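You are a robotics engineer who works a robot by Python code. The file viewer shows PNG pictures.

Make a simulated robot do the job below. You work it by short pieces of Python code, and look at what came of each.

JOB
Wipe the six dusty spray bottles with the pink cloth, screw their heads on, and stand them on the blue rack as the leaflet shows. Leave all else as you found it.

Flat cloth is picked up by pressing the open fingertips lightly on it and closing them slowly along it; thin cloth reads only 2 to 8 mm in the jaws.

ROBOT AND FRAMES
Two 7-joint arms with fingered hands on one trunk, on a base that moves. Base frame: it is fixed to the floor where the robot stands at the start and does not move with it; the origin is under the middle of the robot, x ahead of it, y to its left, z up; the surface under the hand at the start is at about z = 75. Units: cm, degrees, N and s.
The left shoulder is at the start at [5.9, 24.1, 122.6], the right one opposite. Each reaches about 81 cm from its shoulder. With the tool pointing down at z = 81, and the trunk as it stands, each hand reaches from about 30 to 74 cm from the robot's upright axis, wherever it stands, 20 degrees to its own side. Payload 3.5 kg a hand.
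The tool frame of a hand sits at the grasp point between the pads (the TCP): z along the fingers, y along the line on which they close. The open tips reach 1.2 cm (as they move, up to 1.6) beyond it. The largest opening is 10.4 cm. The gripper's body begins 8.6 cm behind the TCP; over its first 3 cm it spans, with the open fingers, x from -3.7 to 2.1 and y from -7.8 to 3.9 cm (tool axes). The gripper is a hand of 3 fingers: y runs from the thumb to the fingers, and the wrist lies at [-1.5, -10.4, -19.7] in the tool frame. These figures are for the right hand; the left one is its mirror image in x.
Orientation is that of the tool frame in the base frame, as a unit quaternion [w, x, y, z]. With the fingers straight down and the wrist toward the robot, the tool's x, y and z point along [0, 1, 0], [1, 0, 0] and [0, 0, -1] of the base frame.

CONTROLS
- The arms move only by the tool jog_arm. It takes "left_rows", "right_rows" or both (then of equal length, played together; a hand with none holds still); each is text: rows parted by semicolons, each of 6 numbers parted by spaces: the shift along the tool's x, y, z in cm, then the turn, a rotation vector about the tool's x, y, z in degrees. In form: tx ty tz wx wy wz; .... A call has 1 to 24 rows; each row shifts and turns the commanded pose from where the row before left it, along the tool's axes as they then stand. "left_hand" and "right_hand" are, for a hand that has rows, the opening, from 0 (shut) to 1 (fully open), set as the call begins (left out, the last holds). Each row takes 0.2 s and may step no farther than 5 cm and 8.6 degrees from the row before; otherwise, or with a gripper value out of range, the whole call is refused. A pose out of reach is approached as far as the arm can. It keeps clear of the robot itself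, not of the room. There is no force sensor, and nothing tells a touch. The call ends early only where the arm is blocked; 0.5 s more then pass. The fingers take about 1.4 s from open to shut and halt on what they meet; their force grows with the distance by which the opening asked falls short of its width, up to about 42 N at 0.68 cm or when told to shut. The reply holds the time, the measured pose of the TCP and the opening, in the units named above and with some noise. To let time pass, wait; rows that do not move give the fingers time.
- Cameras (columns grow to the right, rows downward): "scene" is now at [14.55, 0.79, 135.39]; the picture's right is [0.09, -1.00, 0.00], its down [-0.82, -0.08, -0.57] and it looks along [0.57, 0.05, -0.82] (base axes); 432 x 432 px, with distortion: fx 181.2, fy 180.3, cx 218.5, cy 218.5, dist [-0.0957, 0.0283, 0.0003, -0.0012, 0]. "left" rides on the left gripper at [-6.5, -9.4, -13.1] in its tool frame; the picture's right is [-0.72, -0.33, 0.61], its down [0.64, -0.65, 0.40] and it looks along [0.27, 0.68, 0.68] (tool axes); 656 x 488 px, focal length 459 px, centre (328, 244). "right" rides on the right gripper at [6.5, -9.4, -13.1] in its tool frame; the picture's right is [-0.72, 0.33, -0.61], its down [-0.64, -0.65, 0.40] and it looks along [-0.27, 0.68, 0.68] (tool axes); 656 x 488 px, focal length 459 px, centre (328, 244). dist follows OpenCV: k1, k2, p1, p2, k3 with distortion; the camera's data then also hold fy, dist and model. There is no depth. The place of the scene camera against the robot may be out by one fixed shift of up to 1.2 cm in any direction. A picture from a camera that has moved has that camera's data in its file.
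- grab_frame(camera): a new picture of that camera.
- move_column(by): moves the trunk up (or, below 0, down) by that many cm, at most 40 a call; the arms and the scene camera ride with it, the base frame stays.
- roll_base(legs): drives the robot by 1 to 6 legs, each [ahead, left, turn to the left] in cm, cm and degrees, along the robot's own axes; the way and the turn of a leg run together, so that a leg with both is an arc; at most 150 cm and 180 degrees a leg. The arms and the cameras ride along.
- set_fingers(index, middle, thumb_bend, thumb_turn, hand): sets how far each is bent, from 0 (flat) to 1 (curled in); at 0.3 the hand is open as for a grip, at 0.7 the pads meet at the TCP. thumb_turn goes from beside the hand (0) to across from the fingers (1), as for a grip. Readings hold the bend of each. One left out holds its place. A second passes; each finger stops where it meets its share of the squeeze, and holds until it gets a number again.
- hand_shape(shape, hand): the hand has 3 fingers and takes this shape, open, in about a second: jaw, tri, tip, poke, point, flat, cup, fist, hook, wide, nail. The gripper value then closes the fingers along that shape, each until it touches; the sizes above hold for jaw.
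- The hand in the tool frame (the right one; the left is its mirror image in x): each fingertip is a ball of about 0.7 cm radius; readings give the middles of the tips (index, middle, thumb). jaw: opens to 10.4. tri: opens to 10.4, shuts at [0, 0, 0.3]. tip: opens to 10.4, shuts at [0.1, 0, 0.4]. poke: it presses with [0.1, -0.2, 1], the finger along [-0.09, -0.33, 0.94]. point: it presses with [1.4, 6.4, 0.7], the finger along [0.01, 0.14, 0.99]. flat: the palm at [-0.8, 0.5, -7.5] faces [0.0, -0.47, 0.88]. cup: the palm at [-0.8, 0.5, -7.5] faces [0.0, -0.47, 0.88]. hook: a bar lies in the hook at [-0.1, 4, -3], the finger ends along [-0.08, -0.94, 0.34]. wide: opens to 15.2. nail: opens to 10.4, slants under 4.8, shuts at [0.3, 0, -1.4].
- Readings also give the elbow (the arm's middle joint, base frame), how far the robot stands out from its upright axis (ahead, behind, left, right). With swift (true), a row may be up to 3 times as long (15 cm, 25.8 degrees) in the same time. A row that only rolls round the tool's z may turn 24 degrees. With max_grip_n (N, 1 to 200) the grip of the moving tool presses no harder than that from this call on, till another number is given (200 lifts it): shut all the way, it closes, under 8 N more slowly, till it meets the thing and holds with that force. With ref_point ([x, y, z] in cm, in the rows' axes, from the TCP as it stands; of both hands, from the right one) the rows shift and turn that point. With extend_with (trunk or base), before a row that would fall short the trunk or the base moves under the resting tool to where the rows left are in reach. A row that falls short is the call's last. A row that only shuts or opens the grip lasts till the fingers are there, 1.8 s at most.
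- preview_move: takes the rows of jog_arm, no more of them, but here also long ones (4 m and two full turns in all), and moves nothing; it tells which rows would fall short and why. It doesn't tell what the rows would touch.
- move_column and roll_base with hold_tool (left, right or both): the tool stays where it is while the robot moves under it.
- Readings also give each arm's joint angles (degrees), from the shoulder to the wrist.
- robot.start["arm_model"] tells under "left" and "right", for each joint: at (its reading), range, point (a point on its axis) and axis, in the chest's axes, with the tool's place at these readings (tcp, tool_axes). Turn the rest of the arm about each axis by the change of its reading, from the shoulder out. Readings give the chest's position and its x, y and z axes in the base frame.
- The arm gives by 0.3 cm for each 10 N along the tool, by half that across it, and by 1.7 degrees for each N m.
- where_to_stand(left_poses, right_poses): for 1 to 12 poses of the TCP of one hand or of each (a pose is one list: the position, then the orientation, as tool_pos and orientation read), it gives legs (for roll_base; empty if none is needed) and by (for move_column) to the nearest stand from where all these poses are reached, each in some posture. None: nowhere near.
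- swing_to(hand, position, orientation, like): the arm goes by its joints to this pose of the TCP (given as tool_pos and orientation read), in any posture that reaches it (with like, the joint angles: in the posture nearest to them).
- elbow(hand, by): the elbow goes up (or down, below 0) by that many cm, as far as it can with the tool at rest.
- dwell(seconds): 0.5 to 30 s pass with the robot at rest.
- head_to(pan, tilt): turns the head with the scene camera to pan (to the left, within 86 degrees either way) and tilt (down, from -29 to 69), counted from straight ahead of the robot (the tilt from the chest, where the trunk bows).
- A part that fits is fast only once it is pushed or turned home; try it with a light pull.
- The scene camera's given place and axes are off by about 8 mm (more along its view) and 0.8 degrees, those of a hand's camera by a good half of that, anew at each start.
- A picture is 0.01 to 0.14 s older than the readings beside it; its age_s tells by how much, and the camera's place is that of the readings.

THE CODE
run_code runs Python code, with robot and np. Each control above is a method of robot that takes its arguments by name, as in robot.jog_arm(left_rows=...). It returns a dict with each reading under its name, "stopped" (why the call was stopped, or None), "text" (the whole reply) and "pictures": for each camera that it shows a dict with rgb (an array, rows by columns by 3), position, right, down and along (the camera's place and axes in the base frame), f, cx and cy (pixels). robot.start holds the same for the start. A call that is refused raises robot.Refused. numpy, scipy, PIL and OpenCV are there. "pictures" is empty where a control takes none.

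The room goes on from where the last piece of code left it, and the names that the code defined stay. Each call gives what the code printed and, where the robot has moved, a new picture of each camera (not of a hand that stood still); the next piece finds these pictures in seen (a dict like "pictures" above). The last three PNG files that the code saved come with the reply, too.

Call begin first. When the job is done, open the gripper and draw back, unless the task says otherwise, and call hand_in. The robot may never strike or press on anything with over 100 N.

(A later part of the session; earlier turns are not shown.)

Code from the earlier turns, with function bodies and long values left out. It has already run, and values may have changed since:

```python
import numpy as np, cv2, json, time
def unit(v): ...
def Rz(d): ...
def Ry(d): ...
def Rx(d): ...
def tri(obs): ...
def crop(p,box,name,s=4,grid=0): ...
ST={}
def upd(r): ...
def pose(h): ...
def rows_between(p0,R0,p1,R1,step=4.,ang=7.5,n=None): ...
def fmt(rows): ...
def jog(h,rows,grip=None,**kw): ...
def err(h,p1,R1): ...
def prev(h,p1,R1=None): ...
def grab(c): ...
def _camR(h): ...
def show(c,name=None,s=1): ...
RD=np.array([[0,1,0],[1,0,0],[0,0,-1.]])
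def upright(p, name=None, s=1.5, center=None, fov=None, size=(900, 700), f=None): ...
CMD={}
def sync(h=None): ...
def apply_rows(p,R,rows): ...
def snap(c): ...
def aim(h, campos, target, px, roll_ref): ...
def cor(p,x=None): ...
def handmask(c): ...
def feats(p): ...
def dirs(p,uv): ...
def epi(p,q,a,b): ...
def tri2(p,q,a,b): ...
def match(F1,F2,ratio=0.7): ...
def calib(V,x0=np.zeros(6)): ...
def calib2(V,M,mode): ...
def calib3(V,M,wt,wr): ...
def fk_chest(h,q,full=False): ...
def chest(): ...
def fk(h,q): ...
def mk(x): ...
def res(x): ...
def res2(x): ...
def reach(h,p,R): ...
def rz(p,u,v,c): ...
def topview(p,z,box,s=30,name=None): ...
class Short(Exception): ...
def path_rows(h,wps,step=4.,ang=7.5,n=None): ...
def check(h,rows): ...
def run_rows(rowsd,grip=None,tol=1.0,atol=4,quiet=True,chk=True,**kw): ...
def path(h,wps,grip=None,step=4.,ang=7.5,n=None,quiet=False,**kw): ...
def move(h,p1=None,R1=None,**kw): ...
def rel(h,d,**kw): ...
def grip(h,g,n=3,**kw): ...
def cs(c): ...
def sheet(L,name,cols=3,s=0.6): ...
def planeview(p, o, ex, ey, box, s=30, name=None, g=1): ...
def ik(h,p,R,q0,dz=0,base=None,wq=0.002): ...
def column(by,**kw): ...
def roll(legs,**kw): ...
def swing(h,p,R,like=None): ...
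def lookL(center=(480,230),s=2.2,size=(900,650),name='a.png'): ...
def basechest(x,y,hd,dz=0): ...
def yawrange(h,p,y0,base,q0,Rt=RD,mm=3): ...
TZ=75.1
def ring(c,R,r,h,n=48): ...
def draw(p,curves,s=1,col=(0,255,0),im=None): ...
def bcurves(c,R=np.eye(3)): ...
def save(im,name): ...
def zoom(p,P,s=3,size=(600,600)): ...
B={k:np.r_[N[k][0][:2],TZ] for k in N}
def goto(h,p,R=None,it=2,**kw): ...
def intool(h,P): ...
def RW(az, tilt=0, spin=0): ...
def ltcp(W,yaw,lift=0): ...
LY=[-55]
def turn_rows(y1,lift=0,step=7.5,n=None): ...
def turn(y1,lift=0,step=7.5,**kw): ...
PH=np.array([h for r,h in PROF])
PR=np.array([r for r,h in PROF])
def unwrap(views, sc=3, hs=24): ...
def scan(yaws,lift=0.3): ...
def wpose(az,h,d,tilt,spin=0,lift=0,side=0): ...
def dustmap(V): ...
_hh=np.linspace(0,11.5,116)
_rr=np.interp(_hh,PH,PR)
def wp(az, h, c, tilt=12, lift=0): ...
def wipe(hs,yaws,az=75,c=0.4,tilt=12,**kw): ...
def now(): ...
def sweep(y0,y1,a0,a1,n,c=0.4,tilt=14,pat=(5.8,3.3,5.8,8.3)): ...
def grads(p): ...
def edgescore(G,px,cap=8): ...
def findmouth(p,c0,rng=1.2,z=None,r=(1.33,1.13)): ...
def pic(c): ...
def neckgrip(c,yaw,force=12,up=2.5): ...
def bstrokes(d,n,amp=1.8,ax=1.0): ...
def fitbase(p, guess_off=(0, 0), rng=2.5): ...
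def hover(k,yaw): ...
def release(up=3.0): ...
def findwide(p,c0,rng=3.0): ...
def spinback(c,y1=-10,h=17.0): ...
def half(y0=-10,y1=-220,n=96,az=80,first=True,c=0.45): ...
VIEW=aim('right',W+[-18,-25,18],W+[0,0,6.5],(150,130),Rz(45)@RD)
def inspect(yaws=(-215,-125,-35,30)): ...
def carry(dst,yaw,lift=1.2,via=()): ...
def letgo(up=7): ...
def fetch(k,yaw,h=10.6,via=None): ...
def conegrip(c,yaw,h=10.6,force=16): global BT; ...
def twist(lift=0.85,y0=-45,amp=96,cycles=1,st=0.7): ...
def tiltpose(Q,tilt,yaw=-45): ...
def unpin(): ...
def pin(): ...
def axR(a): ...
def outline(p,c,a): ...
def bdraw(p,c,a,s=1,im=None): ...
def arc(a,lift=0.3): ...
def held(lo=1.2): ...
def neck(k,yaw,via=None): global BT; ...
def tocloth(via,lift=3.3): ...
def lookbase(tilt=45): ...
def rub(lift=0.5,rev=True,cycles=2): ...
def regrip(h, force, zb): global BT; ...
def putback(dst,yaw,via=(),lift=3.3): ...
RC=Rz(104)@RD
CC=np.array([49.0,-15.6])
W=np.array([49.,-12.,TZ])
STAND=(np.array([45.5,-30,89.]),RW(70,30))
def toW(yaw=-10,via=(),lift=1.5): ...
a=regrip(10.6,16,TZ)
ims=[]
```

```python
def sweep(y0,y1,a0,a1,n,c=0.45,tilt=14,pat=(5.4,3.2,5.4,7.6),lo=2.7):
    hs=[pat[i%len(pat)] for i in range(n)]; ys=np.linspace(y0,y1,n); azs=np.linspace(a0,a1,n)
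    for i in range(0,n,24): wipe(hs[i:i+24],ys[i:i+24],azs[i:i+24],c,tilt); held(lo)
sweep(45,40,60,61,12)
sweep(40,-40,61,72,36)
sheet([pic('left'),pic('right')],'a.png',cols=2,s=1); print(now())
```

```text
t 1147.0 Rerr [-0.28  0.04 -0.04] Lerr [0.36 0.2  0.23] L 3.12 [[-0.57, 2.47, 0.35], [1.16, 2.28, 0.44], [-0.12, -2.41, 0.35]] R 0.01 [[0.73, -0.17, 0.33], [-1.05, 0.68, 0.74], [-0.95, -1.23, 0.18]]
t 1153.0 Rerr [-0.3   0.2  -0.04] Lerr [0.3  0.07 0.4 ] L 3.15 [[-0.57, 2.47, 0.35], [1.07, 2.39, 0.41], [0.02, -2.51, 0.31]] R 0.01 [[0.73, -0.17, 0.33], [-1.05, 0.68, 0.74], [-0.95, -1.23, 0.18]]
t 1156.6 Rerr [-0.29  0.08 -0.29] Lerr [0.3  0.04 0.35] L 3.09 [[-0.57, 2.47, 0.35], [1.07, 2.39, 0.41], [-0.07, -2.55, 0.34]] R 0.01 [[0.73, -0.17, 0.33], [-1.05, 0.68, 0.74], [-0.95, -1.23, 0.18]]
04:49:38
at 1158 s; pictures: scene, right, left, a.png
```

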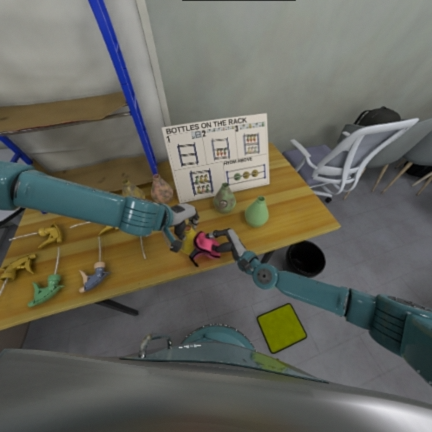

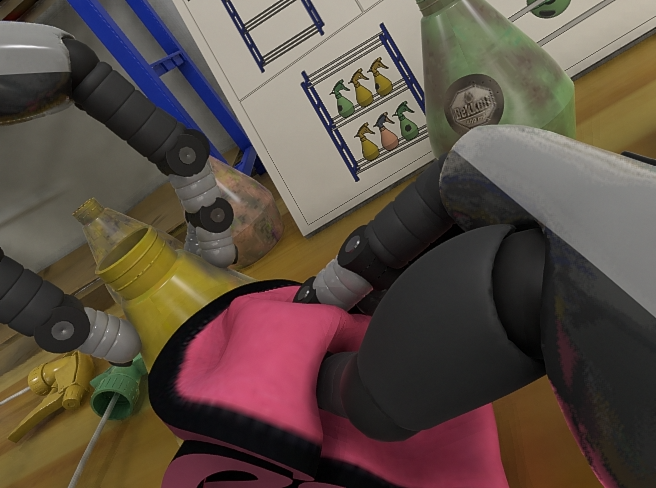

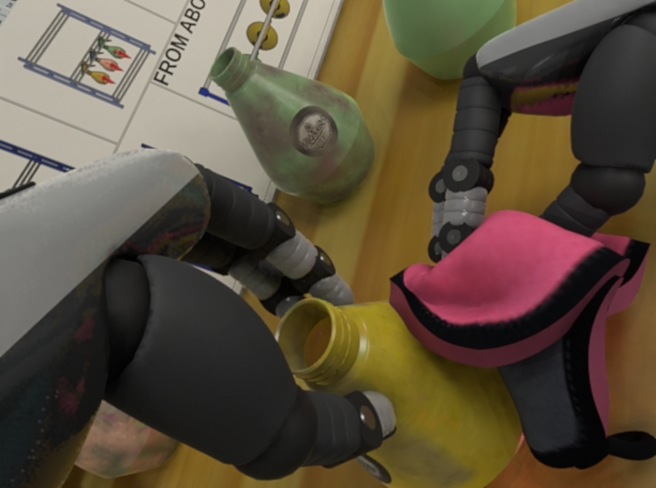

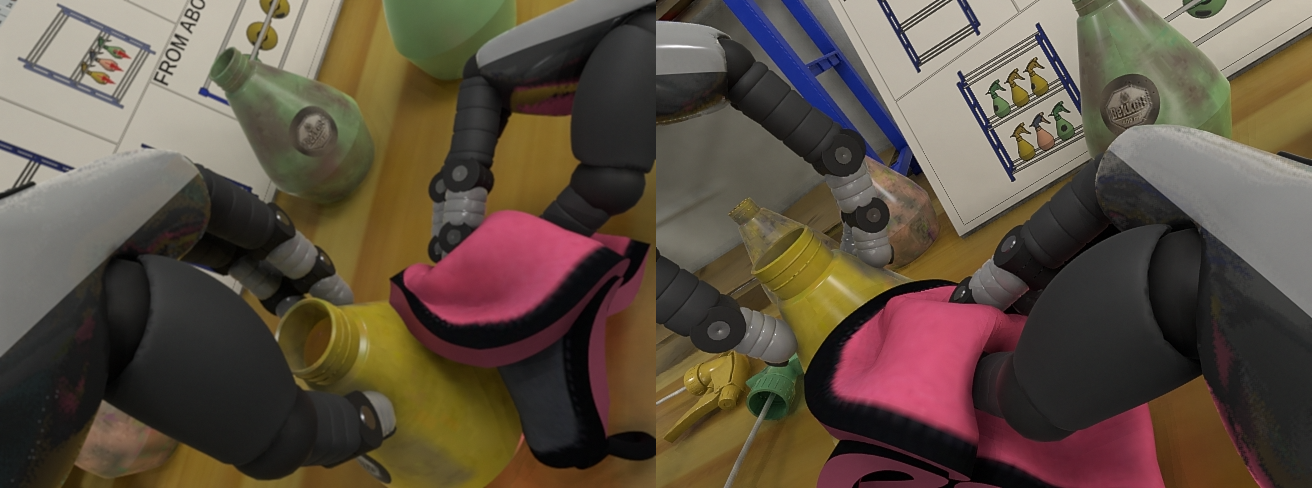

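```python
sweep(-40,-228,72,98,96,c=0.3)
sweep(-228,-236,98,100,12,c=0.3)
move('right',*wp(90,7.6,7,14),quiet=True,step=3)
V=inspect((-235,-145,-55,35))
save(unwrap(V),'b.png')
```

```text
t 1163.3 Rerr [-0.2   0.05 -0.07] Lerr [0.22 0.24 0.27] L 3.2 [[-0.69, 2.31, 0.35], [1.15, 2.21, 0.41], [-0.07, -2.55, 0.34]] R 0.01 [[0.73, -0.17, 0.33], [-1.05, 0.68, 0.74], [-0.95, -1.23, 0.18]]
t 1169.0 Rerr [0.   0.29 0.03] Lerr [0.09 0.21 0.26] L 3.2 [[-0.69, 2.31, 0.35], [1.12, 2.11, 0.37], [-0.04, -2.54, 0.35]] R 0.01 [[0.73, -0.17, 0.33], [-1.05, 0.68, 0.74], [-0.95, -1.23, 0.18]]
t 1174.6 Rerr [-0.22  0.19 -0.06] Lerr [0.27 0.16 0.31] L 3.21 [[-0.69, 2.31, 0.35], [1.12, 2.11, 0.37], [-0.04, -2.54, 0.35]] R 0.01 [[0.73, -0.17, 0.33], [-1.07, 0.68, 0.65], [-0.84, -1.36, 0.17]]
t 1180.5 Rerr [ 0.01  0.03 -0.03] Lerr [0.26 0.27 0.31] L 3.18 [[-0.69, 2.31, 0.35], [1.15, 2.16, 0.41], [-0.04, -2.54, 0.35]] R 0.01 [[0.73, -0.17, 0.33], [-1.13, 0.64, 0.57], [-0.84, -1.36, 0.17]]
t 1183.8 Rerr [-0.38  0.12  0.06] Lerr [0.24 0.32 0.3 ] L 3.29 [[-0.58, 2.31, 0.43], [1.15, 2.16, 0.41], [-0.04, -2.54, 0.35]] R 0.01 [[0.73, -0.17, 0.33], [-1.13, 0.64, 0.57], [-0.84, -1.36, 0.17]]
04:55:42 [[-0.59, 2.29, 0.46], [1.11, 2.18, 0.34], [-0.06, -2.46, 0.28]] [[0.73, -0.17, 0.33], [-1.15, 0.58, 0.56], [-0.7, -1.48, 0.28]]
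at 1199 s; pictures: scene, right, left, a.png, b.png
```

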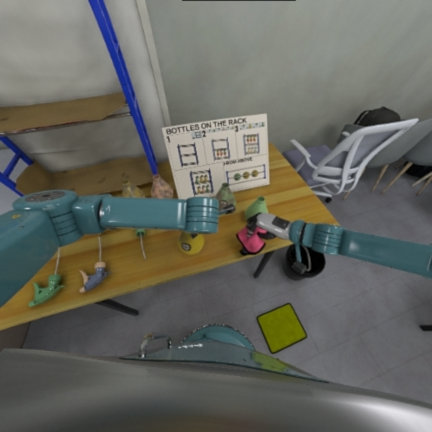

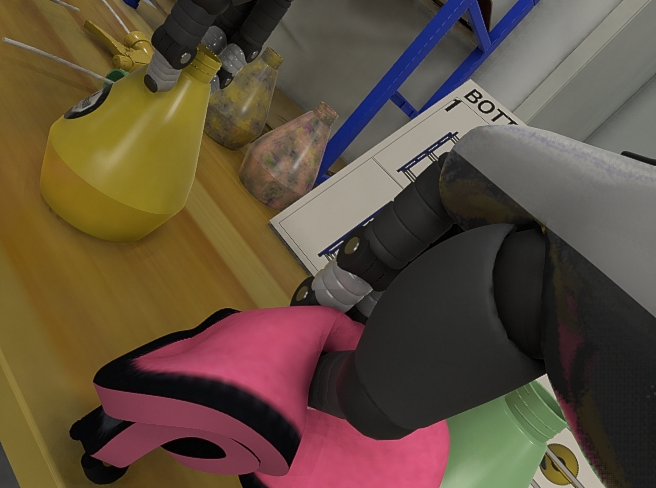

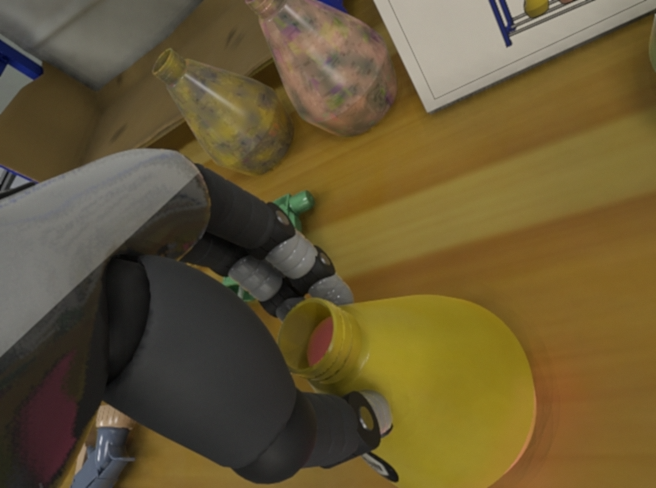

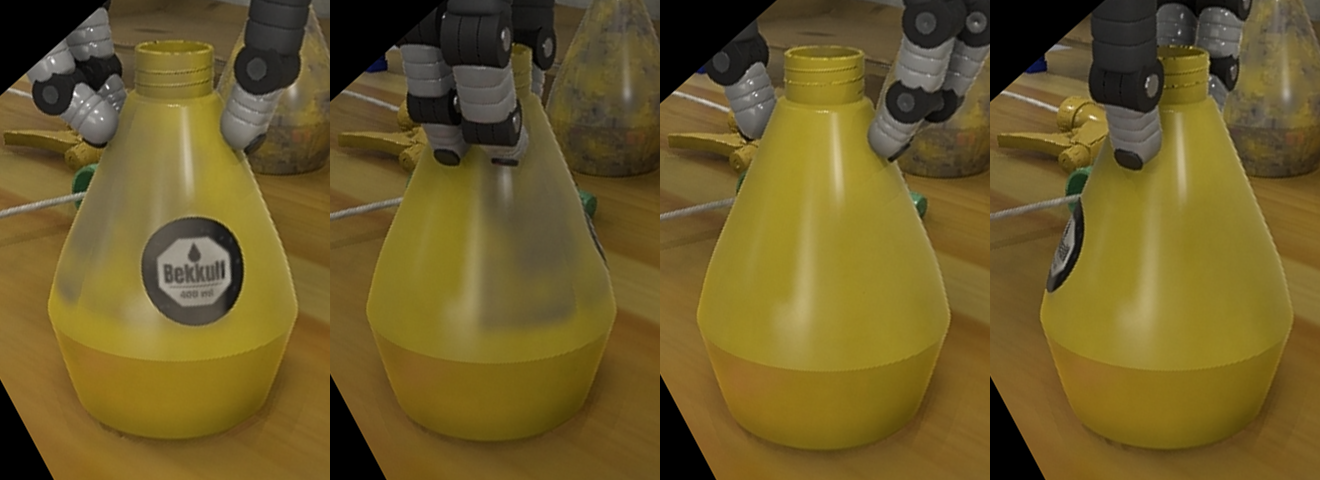

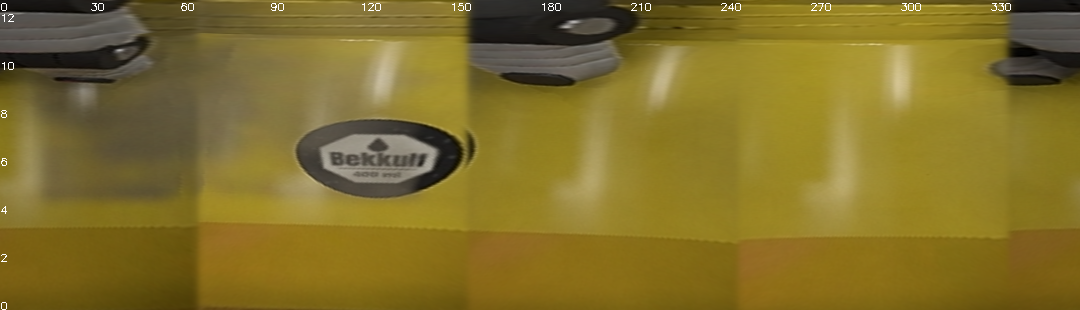

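```python
turn(-105,0.15,step=8.4)
move('right',*wp(80,7.6,5,20),quiet=True); sync(); turn(-105,0.0)
move('right',*wp(80,7.6,0.25,20),step=2,quiet=True)
sweep(-105,-232,80,92,60,c=0.25,tilt=20,pat=(6.5,5.0,6.5,8.0))
l=pic('left');r=pic('right')
move('right',*wp(90,7.6,7,14),quiet=True,step=3)
V=inspect((-232,-150))
sheet([l,r],'b.png',cols=2,s=0.8)
```

```text
t 1215.8 Rerr [-0.16 -0.01  0.02] Lerr [0.18 0.02 0.29] L 3.04 [[-0.57, 2.27, 0.57], [1.07, 1.98, 0.4], [-0.12, -2.61, 0.29]] R 0.01 [[0.65, -0.19, 0.29], [-0.95, 0.73, 0.7], [-1.13, -1.26, 0.12]]
t 1221.4 Rerr [-0.11 -0.23 -0.05] Lerr [-0.02  0.12  0.27] L 3.05 [[-0.57, 2.27, 0.57], [1.1, 2.23, 0.44], [-0.01, -2.62, 0.33]] R 0.01 [[0.65, -0.19, 0.29], [-1.01, 0.61, 0.66], [-1.13, -1.26, 0.12]]
t 1224.6 Rerr [-0.13 -0.27 -0.08] Lerr [0.07 0.19 0.31] L 3.04 [[-0.61, 2.43, 0.46], [1.1, 2.23, 0.44], [-0.01, -2.62, 0.33]] R 0.01 [[0.65, -0.19, 0.29], [-1.02, 0.62, 0.59], [-1.13, -1.26, 0.12]]
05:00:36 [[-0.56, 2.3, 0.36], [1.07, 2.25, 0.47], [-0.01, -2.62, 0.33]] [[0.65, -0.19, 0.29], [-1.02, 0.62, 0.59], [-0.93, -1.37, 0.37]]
at 1235 s; pictures: scene, left, a.png, b.png
```

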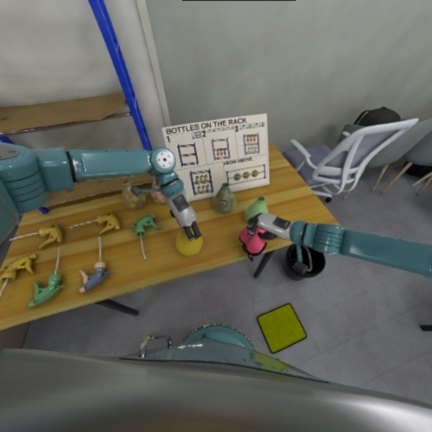

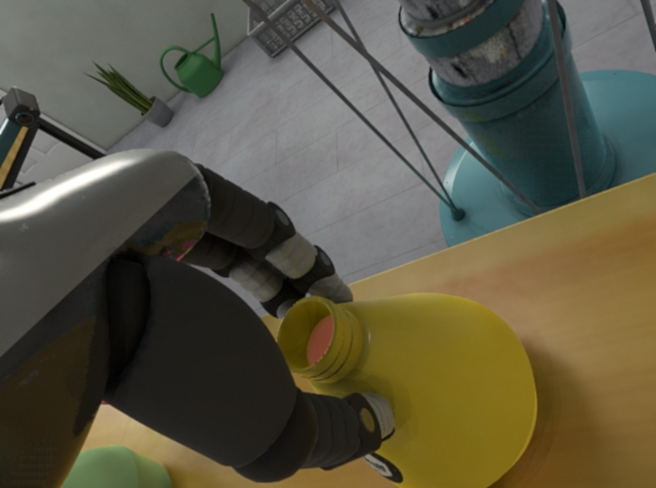

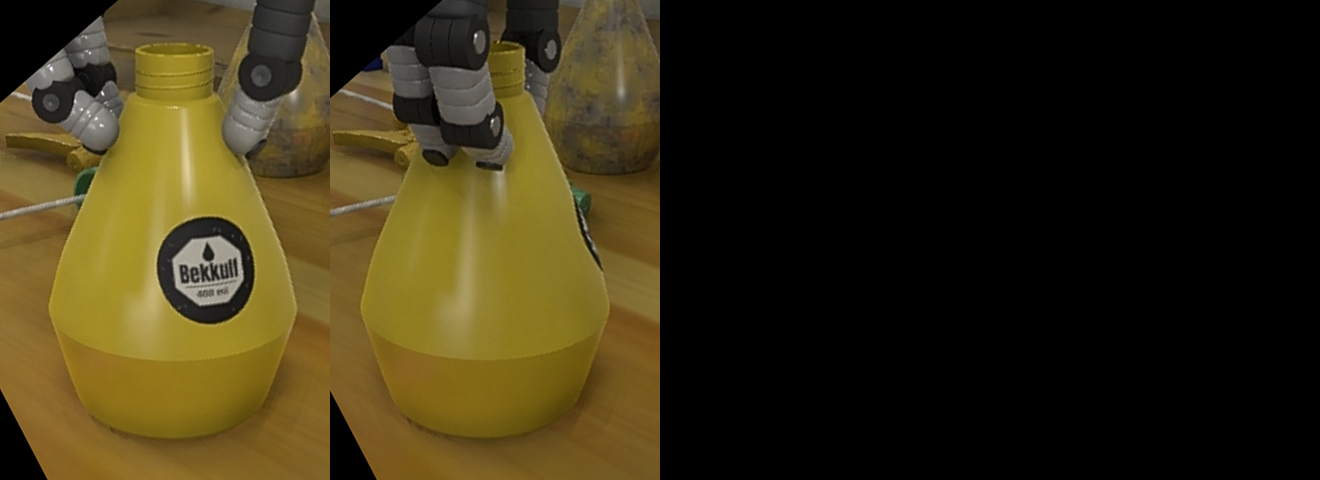

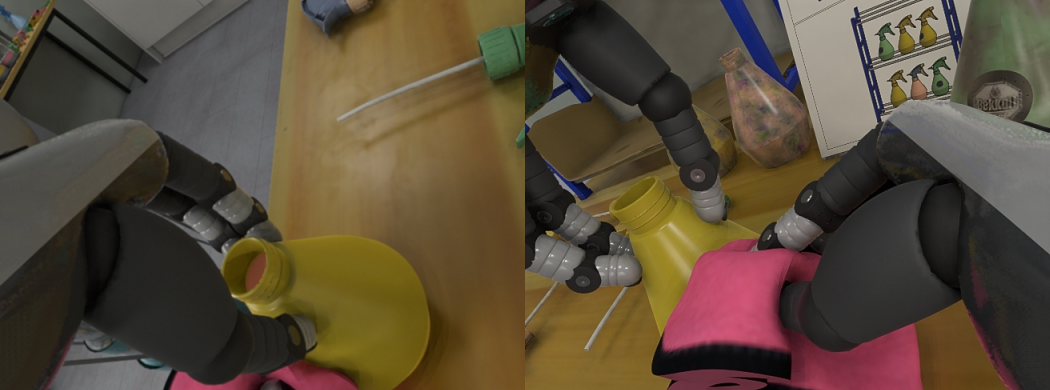

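```python
turn(-45,0.1,step=8.4)
a=regrip(12.5,12,TZ); held(1.45)
dh=unit([18,25,0]); Qi=np.array([51,-12.5,82.0])
def lookbase(tilt=50):
    p,R=CMD['left']; path('left',[(p+[0,0,2.5],R)],step=1,quiet=True); held()
    path('left',[tiltpose(Qi,tilt,LY[0])],step=2.5,ang=6,quiet=True); held()
    r=cs('right'); print(ST['left_fingertips'])
    path('left',[ltcp(W+[3,0,0],LY[0],2.5)],step=2.5,ang=6,quiet=True); held()
    return zoom(r,Qi,s=3,size=(656,488))
print(tiltpose(Qi,55))
z=lookbase(55); save(z['rgb'],'a.png'); print(now())
```

```text
left gap 3.15 tips [[-0.7, 2.44, 0.4], [1.07, 2.11, 0.45], [-0.02, -2.8, 0.33]] bend [0.57, 0.59, 0.57, 1.0]
left gap 5.27 tips [[-0.62, 3.4, 0.35], [1.19, 3.36, 0.42], [0.02, -3.47, 0.34]] bend [0.5, 0.5, 0.5, 1.0]
mouth [ 48.78 -12.34  75.1 ] 14.936664042293994
left gap 2.06 tips [[-0.59, 1.58, 0.25], [1.11, 1.41, 0.44], [-0.07, -1.97, 0.31]] bend [0.64, 0.65, 0.61, 1.0]
bottle in tool [ 0.05  0.12 12.48]
(array([56.89, -4.26, 89.33]), array([[ 0.46,  0.75, -0.48],
       [ 0.37, -0.65, -0.66],
       [-0.81,  0.13, -0.57]]))
[[-0.54, 1.72, 0.34], [1.11, 1.41, 0.44], [-0.04, -1.89, 0.39]]
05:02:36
at 1253 s; pictures: scene, left, a.png
```

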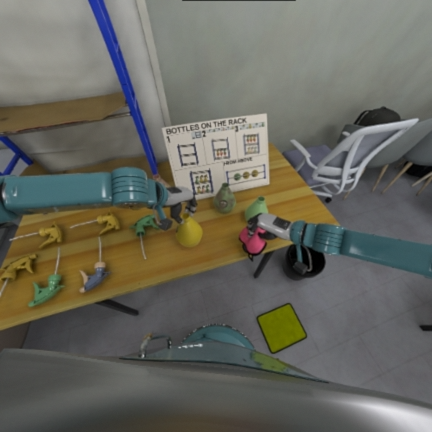

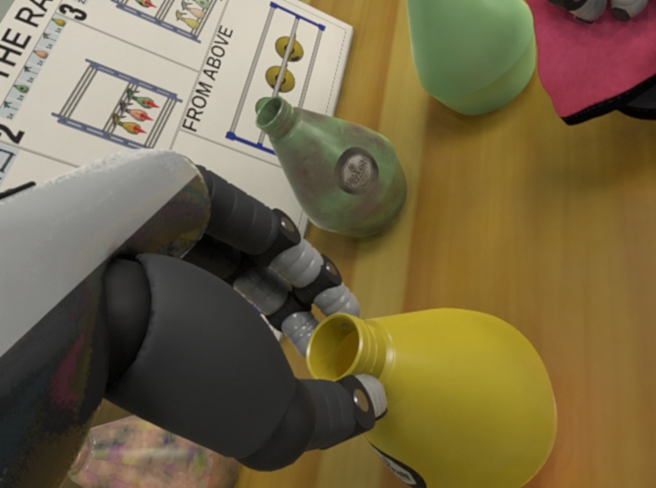

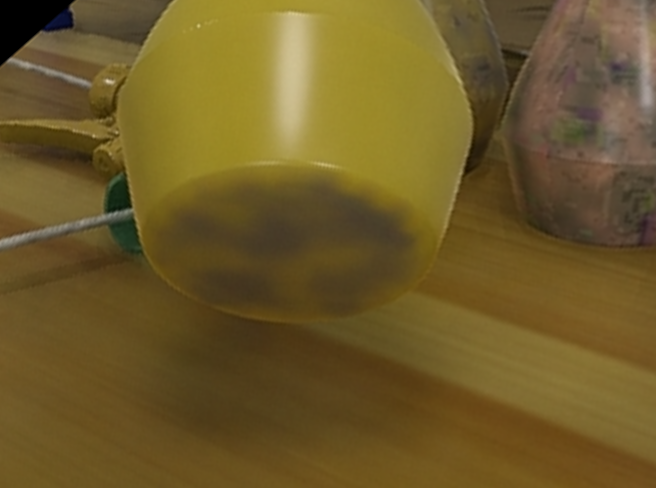

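```python
W2=np.array([51.,-12,TZ])
b=putback(W2,-45,lift=2.5)
a=cs('left'); c,s_=findwide(a,W2,1.5); print(c,s_)
RS=RW(-20,28)     # left hand, inverted side grip: tool x up
def sidepose(c,back=0,up=0): return c+[0,0,3.7+up]-RS[:,2]*(0.05+back),RS
pre=(c+[0,0,3.7]-Rz(-20)@[10,0,0]+[0,0,6],RS)
hi=(pre[0]+[2,0,9],Rz(-80)@Ry(0)@RD)
path('left',[(c+[-4,2,19],Rz(-70)@RD)],grip=1.0,quiet=True)
path('left',[(pre[0]+[0,0,5],RS),pre])
l=cs('left'); save(bdraw(l,c,[0,0,1]),'a.png'); print(now())
```

```text
[ 50.5  -12.08  75.1 ] 15.733572240451139
left at [41.06 -8.45 84.92] err [-0.04  0.21  0.12] 0.3 deg gap 9.75 q [42.2, 63.8, -100.4, 129.3, -57.3, -33.9, 28.9]
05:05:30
at 1267 s; pictures: scene, left, a.png
```

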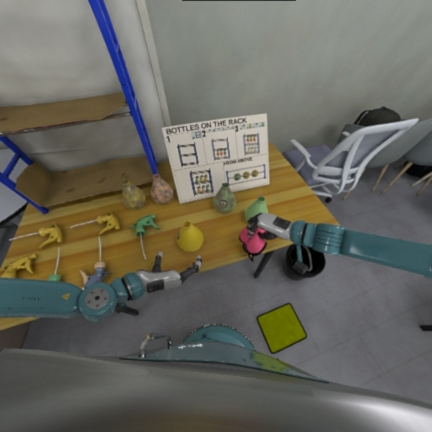

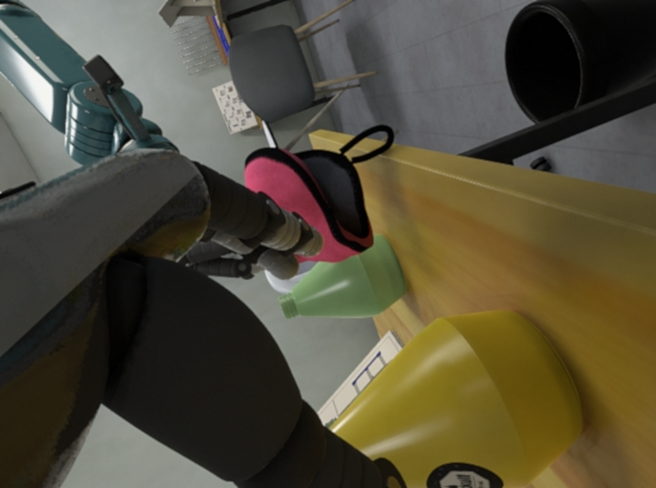

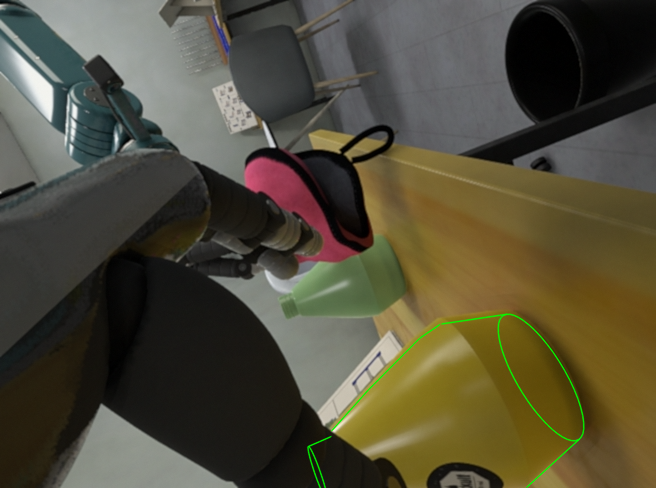

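```python
def bellygrip(c,force=22):
    global BB
    p,R=sidepose(c,5); move('left',p,R,quiet=True); sync('left')
    move('left',*sidepose(c),step=1.7,quiet=True); sync('left')
    e=intool('left',sidepose(c)[0]); print('off',e)
    if np.abs(e).max()>0.15: move('left',*sidepose(c),quiet=True)
    grip('left',0.0,n=4,max_grip_n=force)
    tp,tR=pose('left'); BB=(tR.T@(c-tp),tR.T@np.array([0,0,1.])); held(8.0)
bellygrip(c)
l=pic('left'); save(bdraw(l,c,[0,0,1]),'a.png')
def present(Q,AX):
    # left tool pose with bottle base at Q, axis AX, tool z as far down as possible
    a=BB[1]; yb=unit(np.array([0,1.,0])-a*a[1]); Rt=np.column_stack([a,yb,np.cross(a,yb)])
    yw=unit(np.cross(AX,[0,0,1.])); Rw=np.column_stack([AX,yw,np.cross(AX,yw)])
    R=Rw@Rt.T; return Q-R@BB[0],R
Q=np.array([51.5,-13.5,82.5]); RB=RW(72,-5); AX=RB[:,2]
PR_=present(Q,AX); print(PR_,ik('left',*PR_,[50,40,-50,110,40,-70,30]),ik('right',Q-AX*2,RB,ST['right_joint angles']))
```

```text
off [-0.16 -0.06  0.02]
left gap 8.81 tips [[-0.58, 5.09, 0.47], [1.11, 4.68, 0.39], [-0.03, -4.88, 0.35]] bend [0.36, 0.39, 0.36, 0.98]
(array([ 52.65, -10.06,  82.78]), array([[ 0.29,  0.95, -0.12],
       [ 0.88, -0.31, -0.37],
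       [-0.39, -0.  , -0.92]])) (array([ 25.83,  43.6 , -43.36, 110.28,  31.84, -51.55,  54.04]), np.float64(0.00013707003176747988), 33.715318438604285) (array([ 34.98,   9.34, -78.02,  54.17,  44.02,  36.95,  86.41]), np.float64(0.0004868874958545328), 32.34462139658655)
at 1277 s; pictures: scene, left, a.png
```

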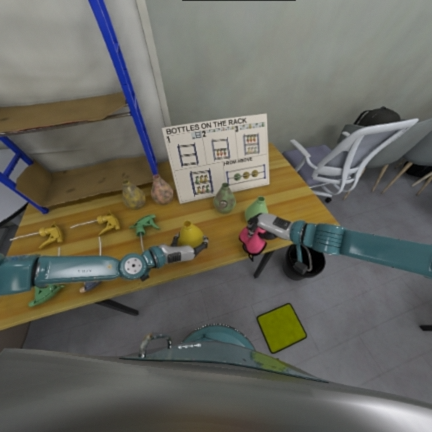

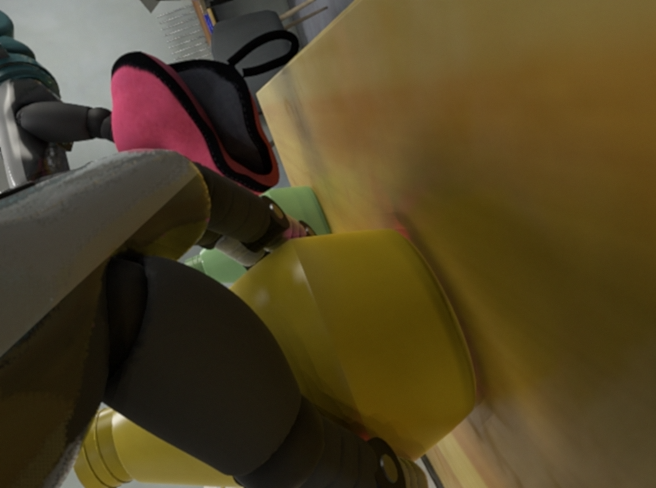

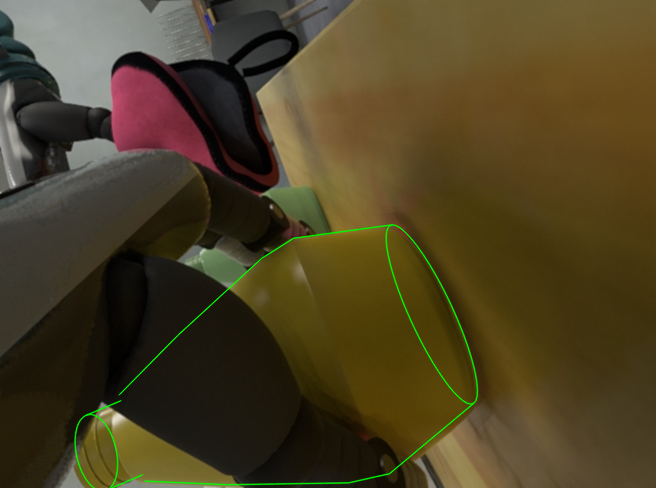

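```python
def basewipe(n=24,d=1.6,amp=1.3):
    global SIDE
    SIDE=CMD['left']; p,R=SIDE
    path('left',[(p+[0,0,4],R)],step=1.3,quiet=True); held(8.0)
    path('left',[present(Q,AX)],quiet=True,ang=7); held(8.0)
    r0=cs('right')
    move('right',Q-AX*8,RB,quiet=True); sync()
    tp,tR=pose('left'); q=tp+tR@BB[0]
    move('right',q-AX*d+RB[:,0]*0.3,RB,step=1.6,quiet=True)
    pts=[(q-AX*d+RB[:,1]*amp*[1,0,-1,0][i%4]+RB[:,0]*(0.3+0.9*np.sin(2*np.pi*i/12)),RB) for i in range(n)]
    run_rows({'right':path_rows('right',pts,n=1)[0]})
    print('Rerr',RB.T@(pose('right')[0]-CMD['right'][0]),'Lerr',pose('left')[0]-CMD['left'][0],'L',ST['left_finger_gap'],ST['left_fingertips']); held(8.0)
    l=pic('left')
    path('right',[(q-AX*8,RB),VIEW],quiet=True)
    r=cs('right')
    sheet([zoom(r0,Q,s=3,size=(488,488)),l,zoom(r,Q,s=3,size=(488,488))],'a.png',cols=3,s=0.75); print(now())
basewipe()
```

```text
Rerr [-0.06 -0.12 -0.07] Lerr [0.24 0.21 0.16] L 8.83 [[-0.53, 5.1, 0.51], [1.21, 4.81, 0.33], [0.13, -4.77, 0.48]]
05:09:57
at 1299 s; pictures: scene, left, a.png
```

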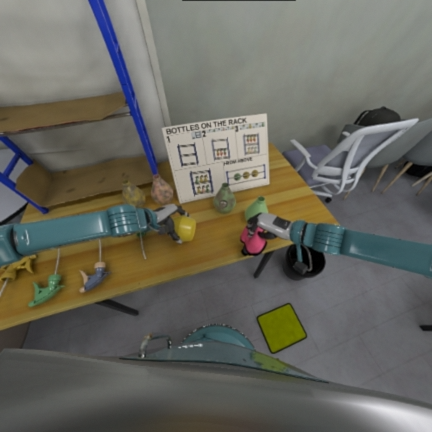

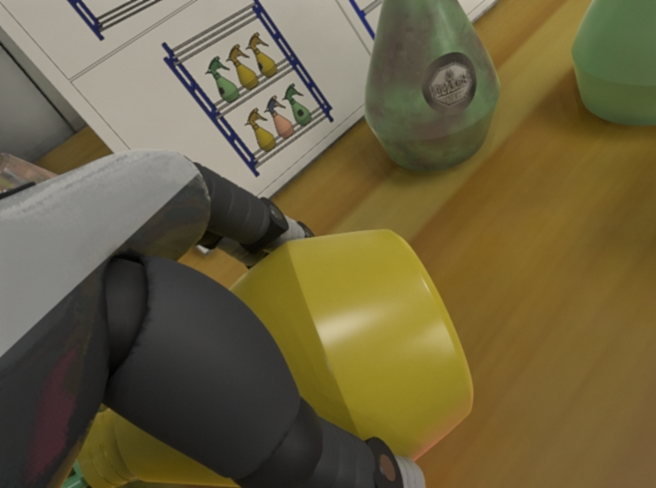

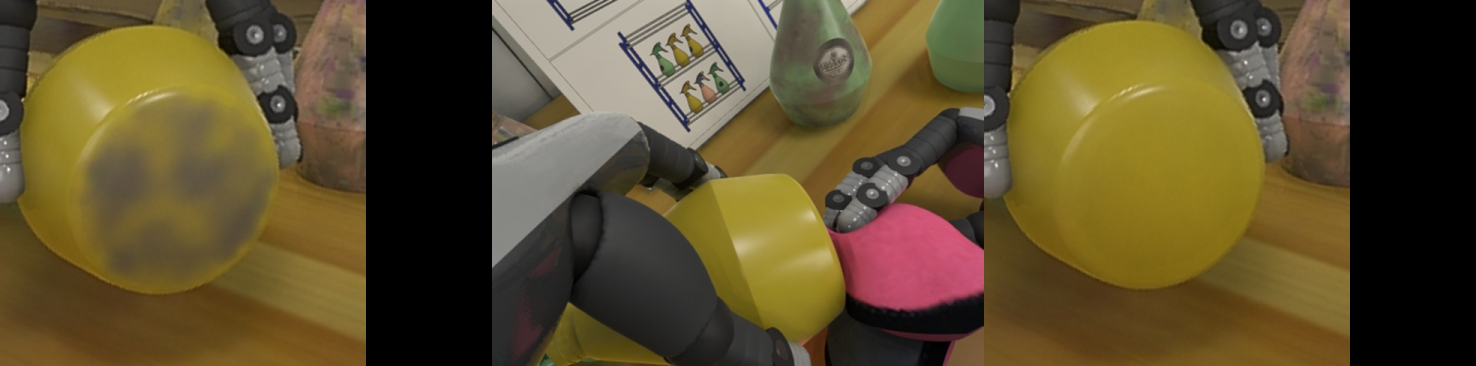

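```python
def bellydown(dst,R=None):
    R=SIDE[1] if R is None else R
    p=dst-R@BB[0]
    path('left',[(np.r_[SIDE[0][:2],SIDE[0][2]+4],R)],quiet=True,ang=7); held(8.0)
    path('left',[(p+[0,0,2],R)],quiet=True,step=3); sync('left')
    move('left',p+[0,0,0.05],R,step=1,quiet=True)
    grip('left',1.0,n=3)
    path('left',[(p-R[:,2]*7+[0,0,1],R),(p-R[:,2]*8+[0,0,13],R)],step=2.5,quiet=True)
    path('left',[(dst+[-2,2,20],Rz(-70)@RD),(dst+[0,0,18],Rz(-40)@RD)],quiet=True,grip=0.6); LY[0]=-40
    a=cs('left'); c,s_=findwide(a,dst,1.5); print('now at',c,s_)
    return c,draw(a,bcurves(c))
B['y2'],b=bellydown(B['y2'])
a=neck('g2',-45)
toW(-10,via=[[55,-25]])
a=regrip(10.6,16,TZ); held(2.8)
sheet([b,a,pic('left')],'a.png',cols=3,s=0.7); print(now())
```

```text
left gap 9.78 tips [[-0.47, 5.52, 0.31], [1.21, 5.91, 0.35], [0.09, -5.94, 0.2]] bend [0.32, 0.3, 0.34, 0.97]
now at [ 64.44 -14.42  75.1 ] 15.817321024235888
mouth [ 65.36 -27.18  75.1 ] 15.784284842794225
left gap 1.54 tips [[-0.58, 1.25, 0.47], [1.05, 1.41, 0.43], [-0.05, -2.06, 0.34]] bend [0.65, 0.64, 0.61, 1.0]
bottle in tool [ 0.1  -0.19 12.66]
left gap 2.96 tips [[-0.54, 2.21, 0.42], [1.09, 2.3, 0.38], [-0.12, -2.6, 0.28]] bend [0.57, 0.58, 0.57, 1.0]
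left gap 5.15 tips [[-0.58, 3.28, 0.39], [1.16, 3.26, 0.44], [0.07, -3.39, 0.36]] bend [0.5, 0.5, 0.51, 1.0]
mouth [ 48.92 -11.46  75.1 ] 14.733128782854632
left gap 3.46 tips [[-0.61, 2.41, 0.39], [1.16, 2.28, 0.39], [-0.06, -2.45, 0.31]] bend [0.57, 0.58, 0.56, 1.0]
bottle in tool [ 0.27 -0.07 10.69]
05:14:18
at 1339 s; pictures: scene, left, a.png
```

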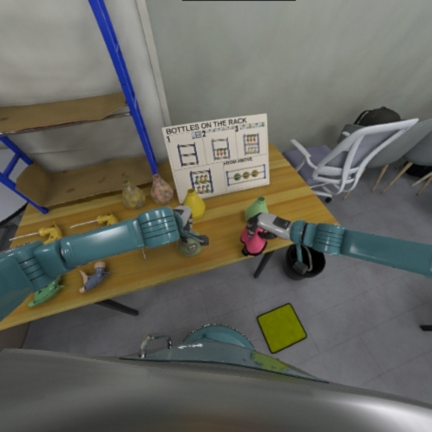

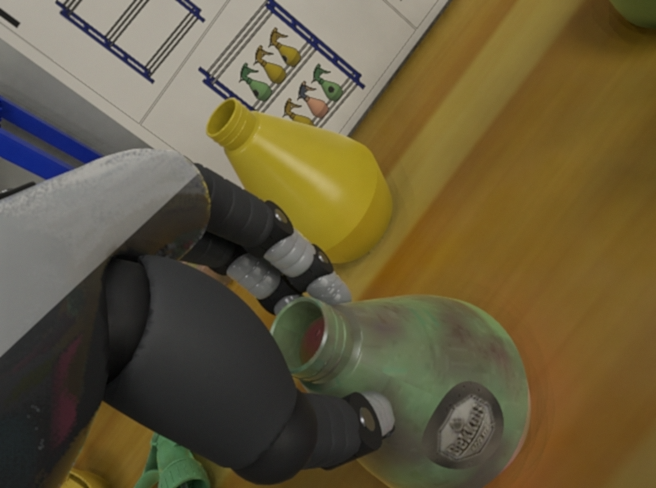

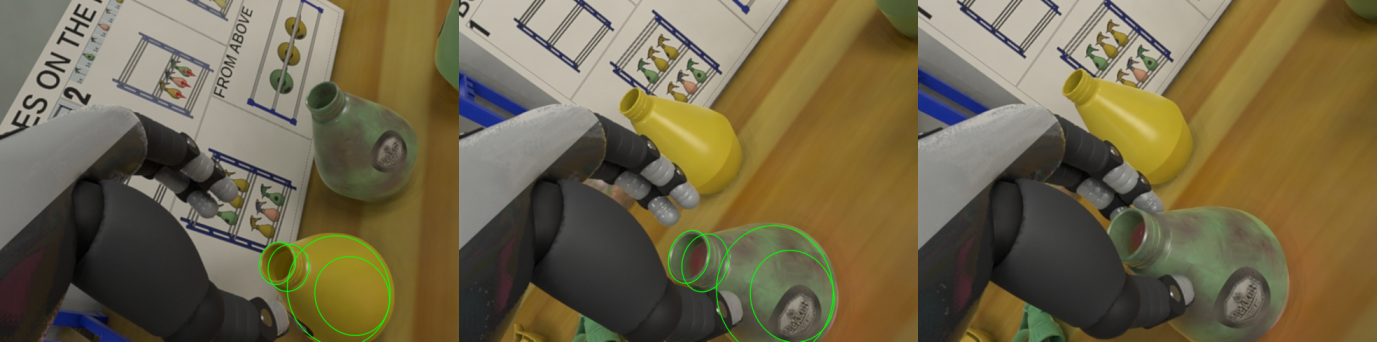

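```python
def wp(az,h,c,tilt=12,lift=0,side=0.8):
    R=RW(az,tilt); u=Rz(az)@np.array([1.,0,0]); T=np.array(ST['right_fingertips'])@R.T+R[:,1]*side
    lo,hi=1.,25.
    for i in range(25):
        m=(lo+hi)/2; P=-u*m+[0,0,h]+T
        d=np.min(np.hypot(np.linalg.norm(P[:,:2],axis=1)[:,None]-_rr,P[:,2:3]-_hh))-0.7
        inside=np.any(np.linalg.norm(P[:,:2],axis=1)<np.interp(P[:,2],PH,PR))
        if d<c or inside: lo=m
        else: hi=m
    return W+[0,0,h+lift]-u*hi+R[:,1]*side,R
def fullsweep(c=0.25):
    turn(-10,0.15); turn(45,0.15,step=8.4)
    move('right',*wp(62,8,6,17),quiet=True); sync(); turn(45,0.0)
    move('right',*wp(61,8,c,17),step=2,quiet=True)
    kw=dict(c=c,tilt=17,pat=(5.7,3.3,5.7,8.0))
    sweep(45,40,60,61,12,**kw); sweep(40,-228,61,98,120,**kw); sweep(-228,-236,98,100,12,**kw)
    move('right',*wp(90,8,7,14),quiet=True,step=3)
    V=inspect((-235,-145,-55,20)); save(unwrap(V),'b.png')
fullsweep()
```

```text
t 1352.5 Rerr [-0.29 -0.15 -0.3 ] Lerr [0.27 0.28 0.07] L 3.45 [[-0.54, 2.47, 0.39], [1.3, 2.47, 0.38], [0.0, -2.41, 0.24]] R 0.01 [[0.46, -0.47, 0.06], [-1.02, 0.73, 0.65], [-1.5, -0.88, -0.08]]
t 1358.4 Rerr [-0.32 -0.43 -0.11] Lerr [0.28 0.12 0.25] L 3.31 [[-0.49, 2.41, 0.37], [1.05, 2.37, 0.45], [0.01, -2.4, 0.3]] R 0.01 [[0.53, -0.77, -0.04], [-1.13, 0.85, 0.7], [-1.58, -0.94, 0.03]]
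t 1364.4 Rerr [-0.29 -0.26  0.06] Lerr [0.37 0.15 0.29] L 3.34 [[-0.46, 2.26, 0.31], [1.26, 2.19, 0.36], [0.07, -2.57, 0.3]] R 0.01 [[0.53, -0.77, -0.04], [-1.11, 0.68, 0.69], [-1.59, -0.93, 0.08]]
t 1370.3 Rerr [-0.05 -0.28 -0.01] Lerr [0.22 0.1  0.32] L 3.33 [[-0.46, 2.26, 0.31], [1.07, 2.09, 0.33], [-0.22, -2.59, 0.3]] R 0.01 [[0.53, -0.77, -0.04], [-1.11, 0.68, 0.69], [-1.57, -1.02, 0.13]]
t 1376.1 Rerr [-0.19 -0.37  0.22] Lerr [0.08 0.02 0.22] L 3.35 [[-0.51, 2.19, 0.26], [1.07, 2.09, 0.33], [-0.05, -2.44, 0.31]] R 0.01 [[0.53, -0.77, -0.04], [-1.27, 0.67, 0.74], [-1.7, -1.0, 0.05]]
t 1382.2 Rerr [-0.06 -0.39 -0.02] Lerr [0.15 0.09 0.45] L 3.35 [[-0.51, 2.19, 0.26], [1.07, 2.09, 0.33], [-0.15, -2.56, 0.27]] R 0.01 [[0.5, -0.75, 0.04], [-0.89, 0.63, 0.72], [-1.62, -0.91, 0.01]]
t 1385.8 Rerr [-0.16 -0.27 -0.15] Lerr [0.08 0.15 0.45] L 3.35 [[-0.51, 2.19, 0.26], [1.07, 2.09, 0.33], [-0.16, -2.53, 0.31]] R 0.01 [[0.46, -0.88, -0.07], [-0.77, 0.69, 0.79], [-1.72, -0.76, 0.0]]
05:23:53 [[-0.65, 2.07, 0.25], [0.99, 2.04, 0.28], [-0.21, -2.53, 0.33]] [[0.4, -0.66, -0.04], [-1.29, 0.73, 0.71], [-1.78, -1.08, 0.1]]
at 1401 s; pictures: scene, left, a.png, b.png
```

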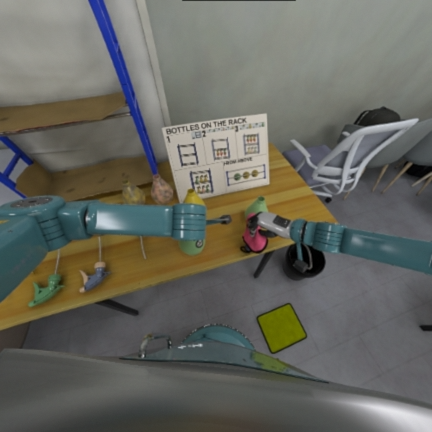

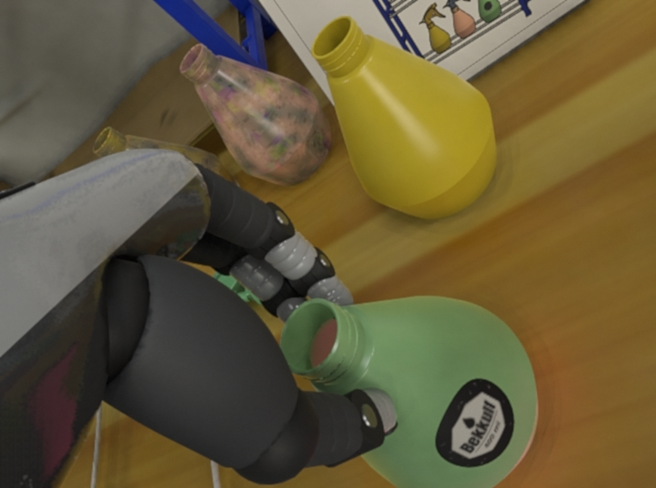

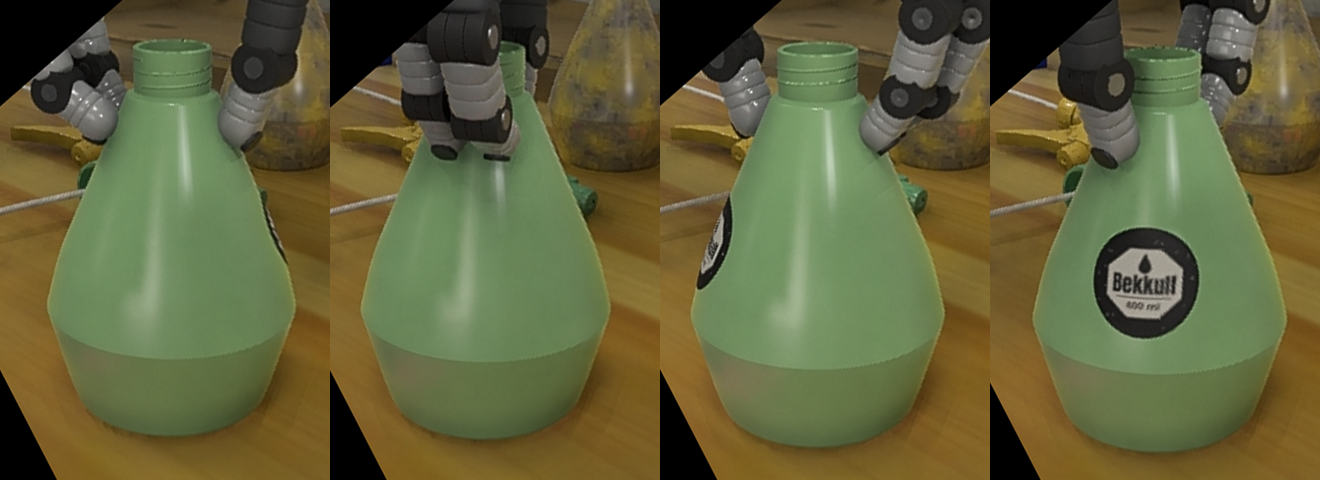

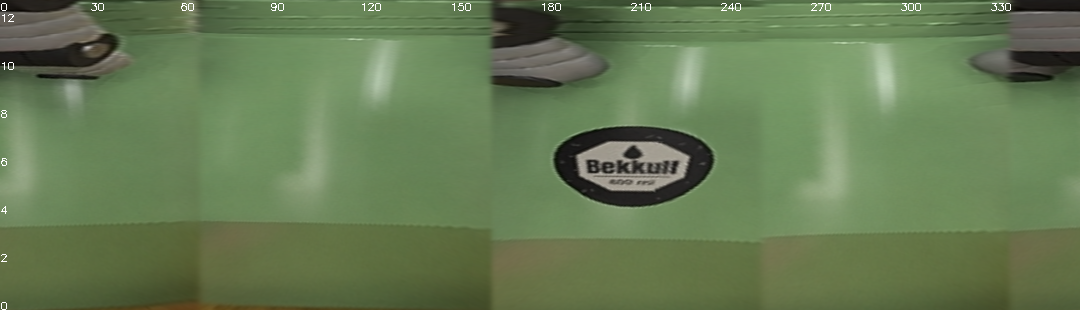

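```python
def cone2belly():
    turn(-20,0.0,step=8.4)
    grip('left',0.3,n=1); letgo(8)
    a=cs('left'); c,s_=findwide(a,W,2); print(c,s_)
    if s_<9: save(draw(a,bcurves(c)),'a.png'); raise Short('mouth')
    pre=(c+[0,0,3.7]-Rz(-20)@[10,0,0]+[0,0,6],RS)
    path('left',[(c+[-2,1,19],Rz(-70)@RD),(pre[0]+[1,0,5],RS),pre],grip=1.0,quiet=True)
    bellygrip(c); return c
c=cone2belly()
l=pic('left'); sheet([bdraw(l,c,[0,0,1]),pic('right')],'a.png',cols=2,s=1); print(now(),ST['right_fingertips'])
```

```text
left gap 3.34 tips [[-0.45, 2.2, 0.29], [1.12, 1.97, 0.31], [-0.12, -2.49, 0.3]] bend [0.6, 0.61, 0.57, 1.0]
[ 49.   -12.34  75.1 ] 15.389623948834352
off [-0.26 -0.03  0.1 ]
left gap 8.48 tips [[-0.65, 5.2, 0.49], [1.25, 4.9, 0.44], [0.02, -4.75, 0.3]] bend [0.35, 0.38, 0.4, 0.99]
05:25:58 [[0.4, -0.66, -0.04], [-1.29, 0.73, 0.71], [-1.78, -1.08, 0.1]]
at 1419 s; pictures: scene, left, a.png
```

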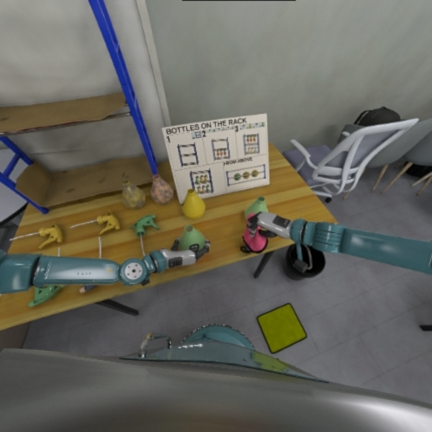

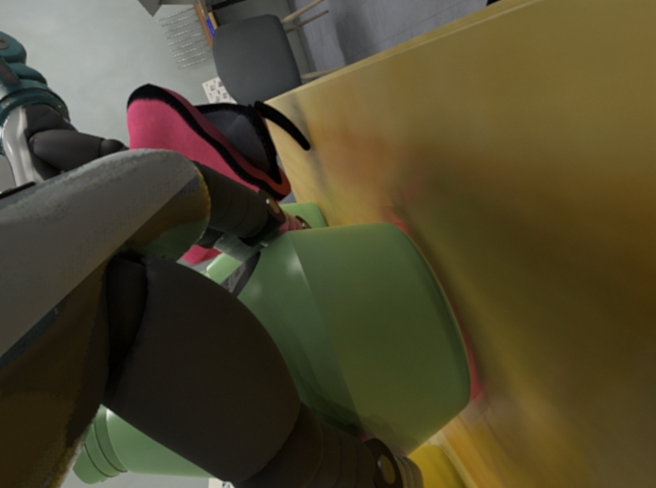

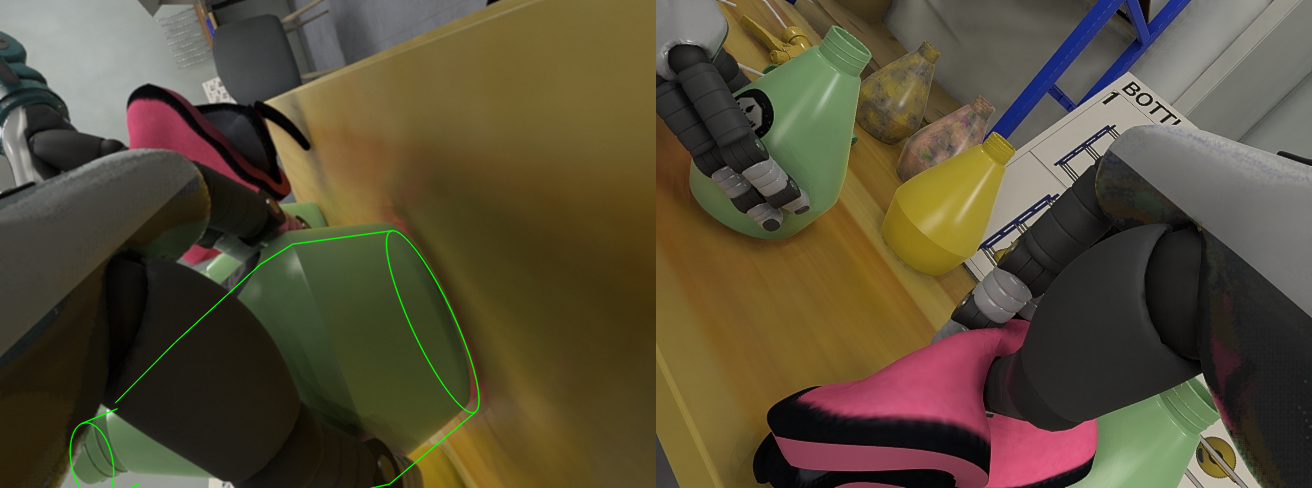

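```python
basewipe(); print(ST['right_fingertips'])
```

```text
Rerr [ 0.03 -0.22 -0.17] Lerr [0.22 0.16 0.05] L 8.33 [[-0.61, 4.89, 0.5], [1.08, 4.81, 0.42], [-0.07, -4.82, 0.3]]
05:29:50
[[0.43, -1.11, -0.2], [-1.29, 0.77, 0.8], [-1.65, -0.86, 0.08]]
at 1443 s; pictures: scene, right, left, a.png
```

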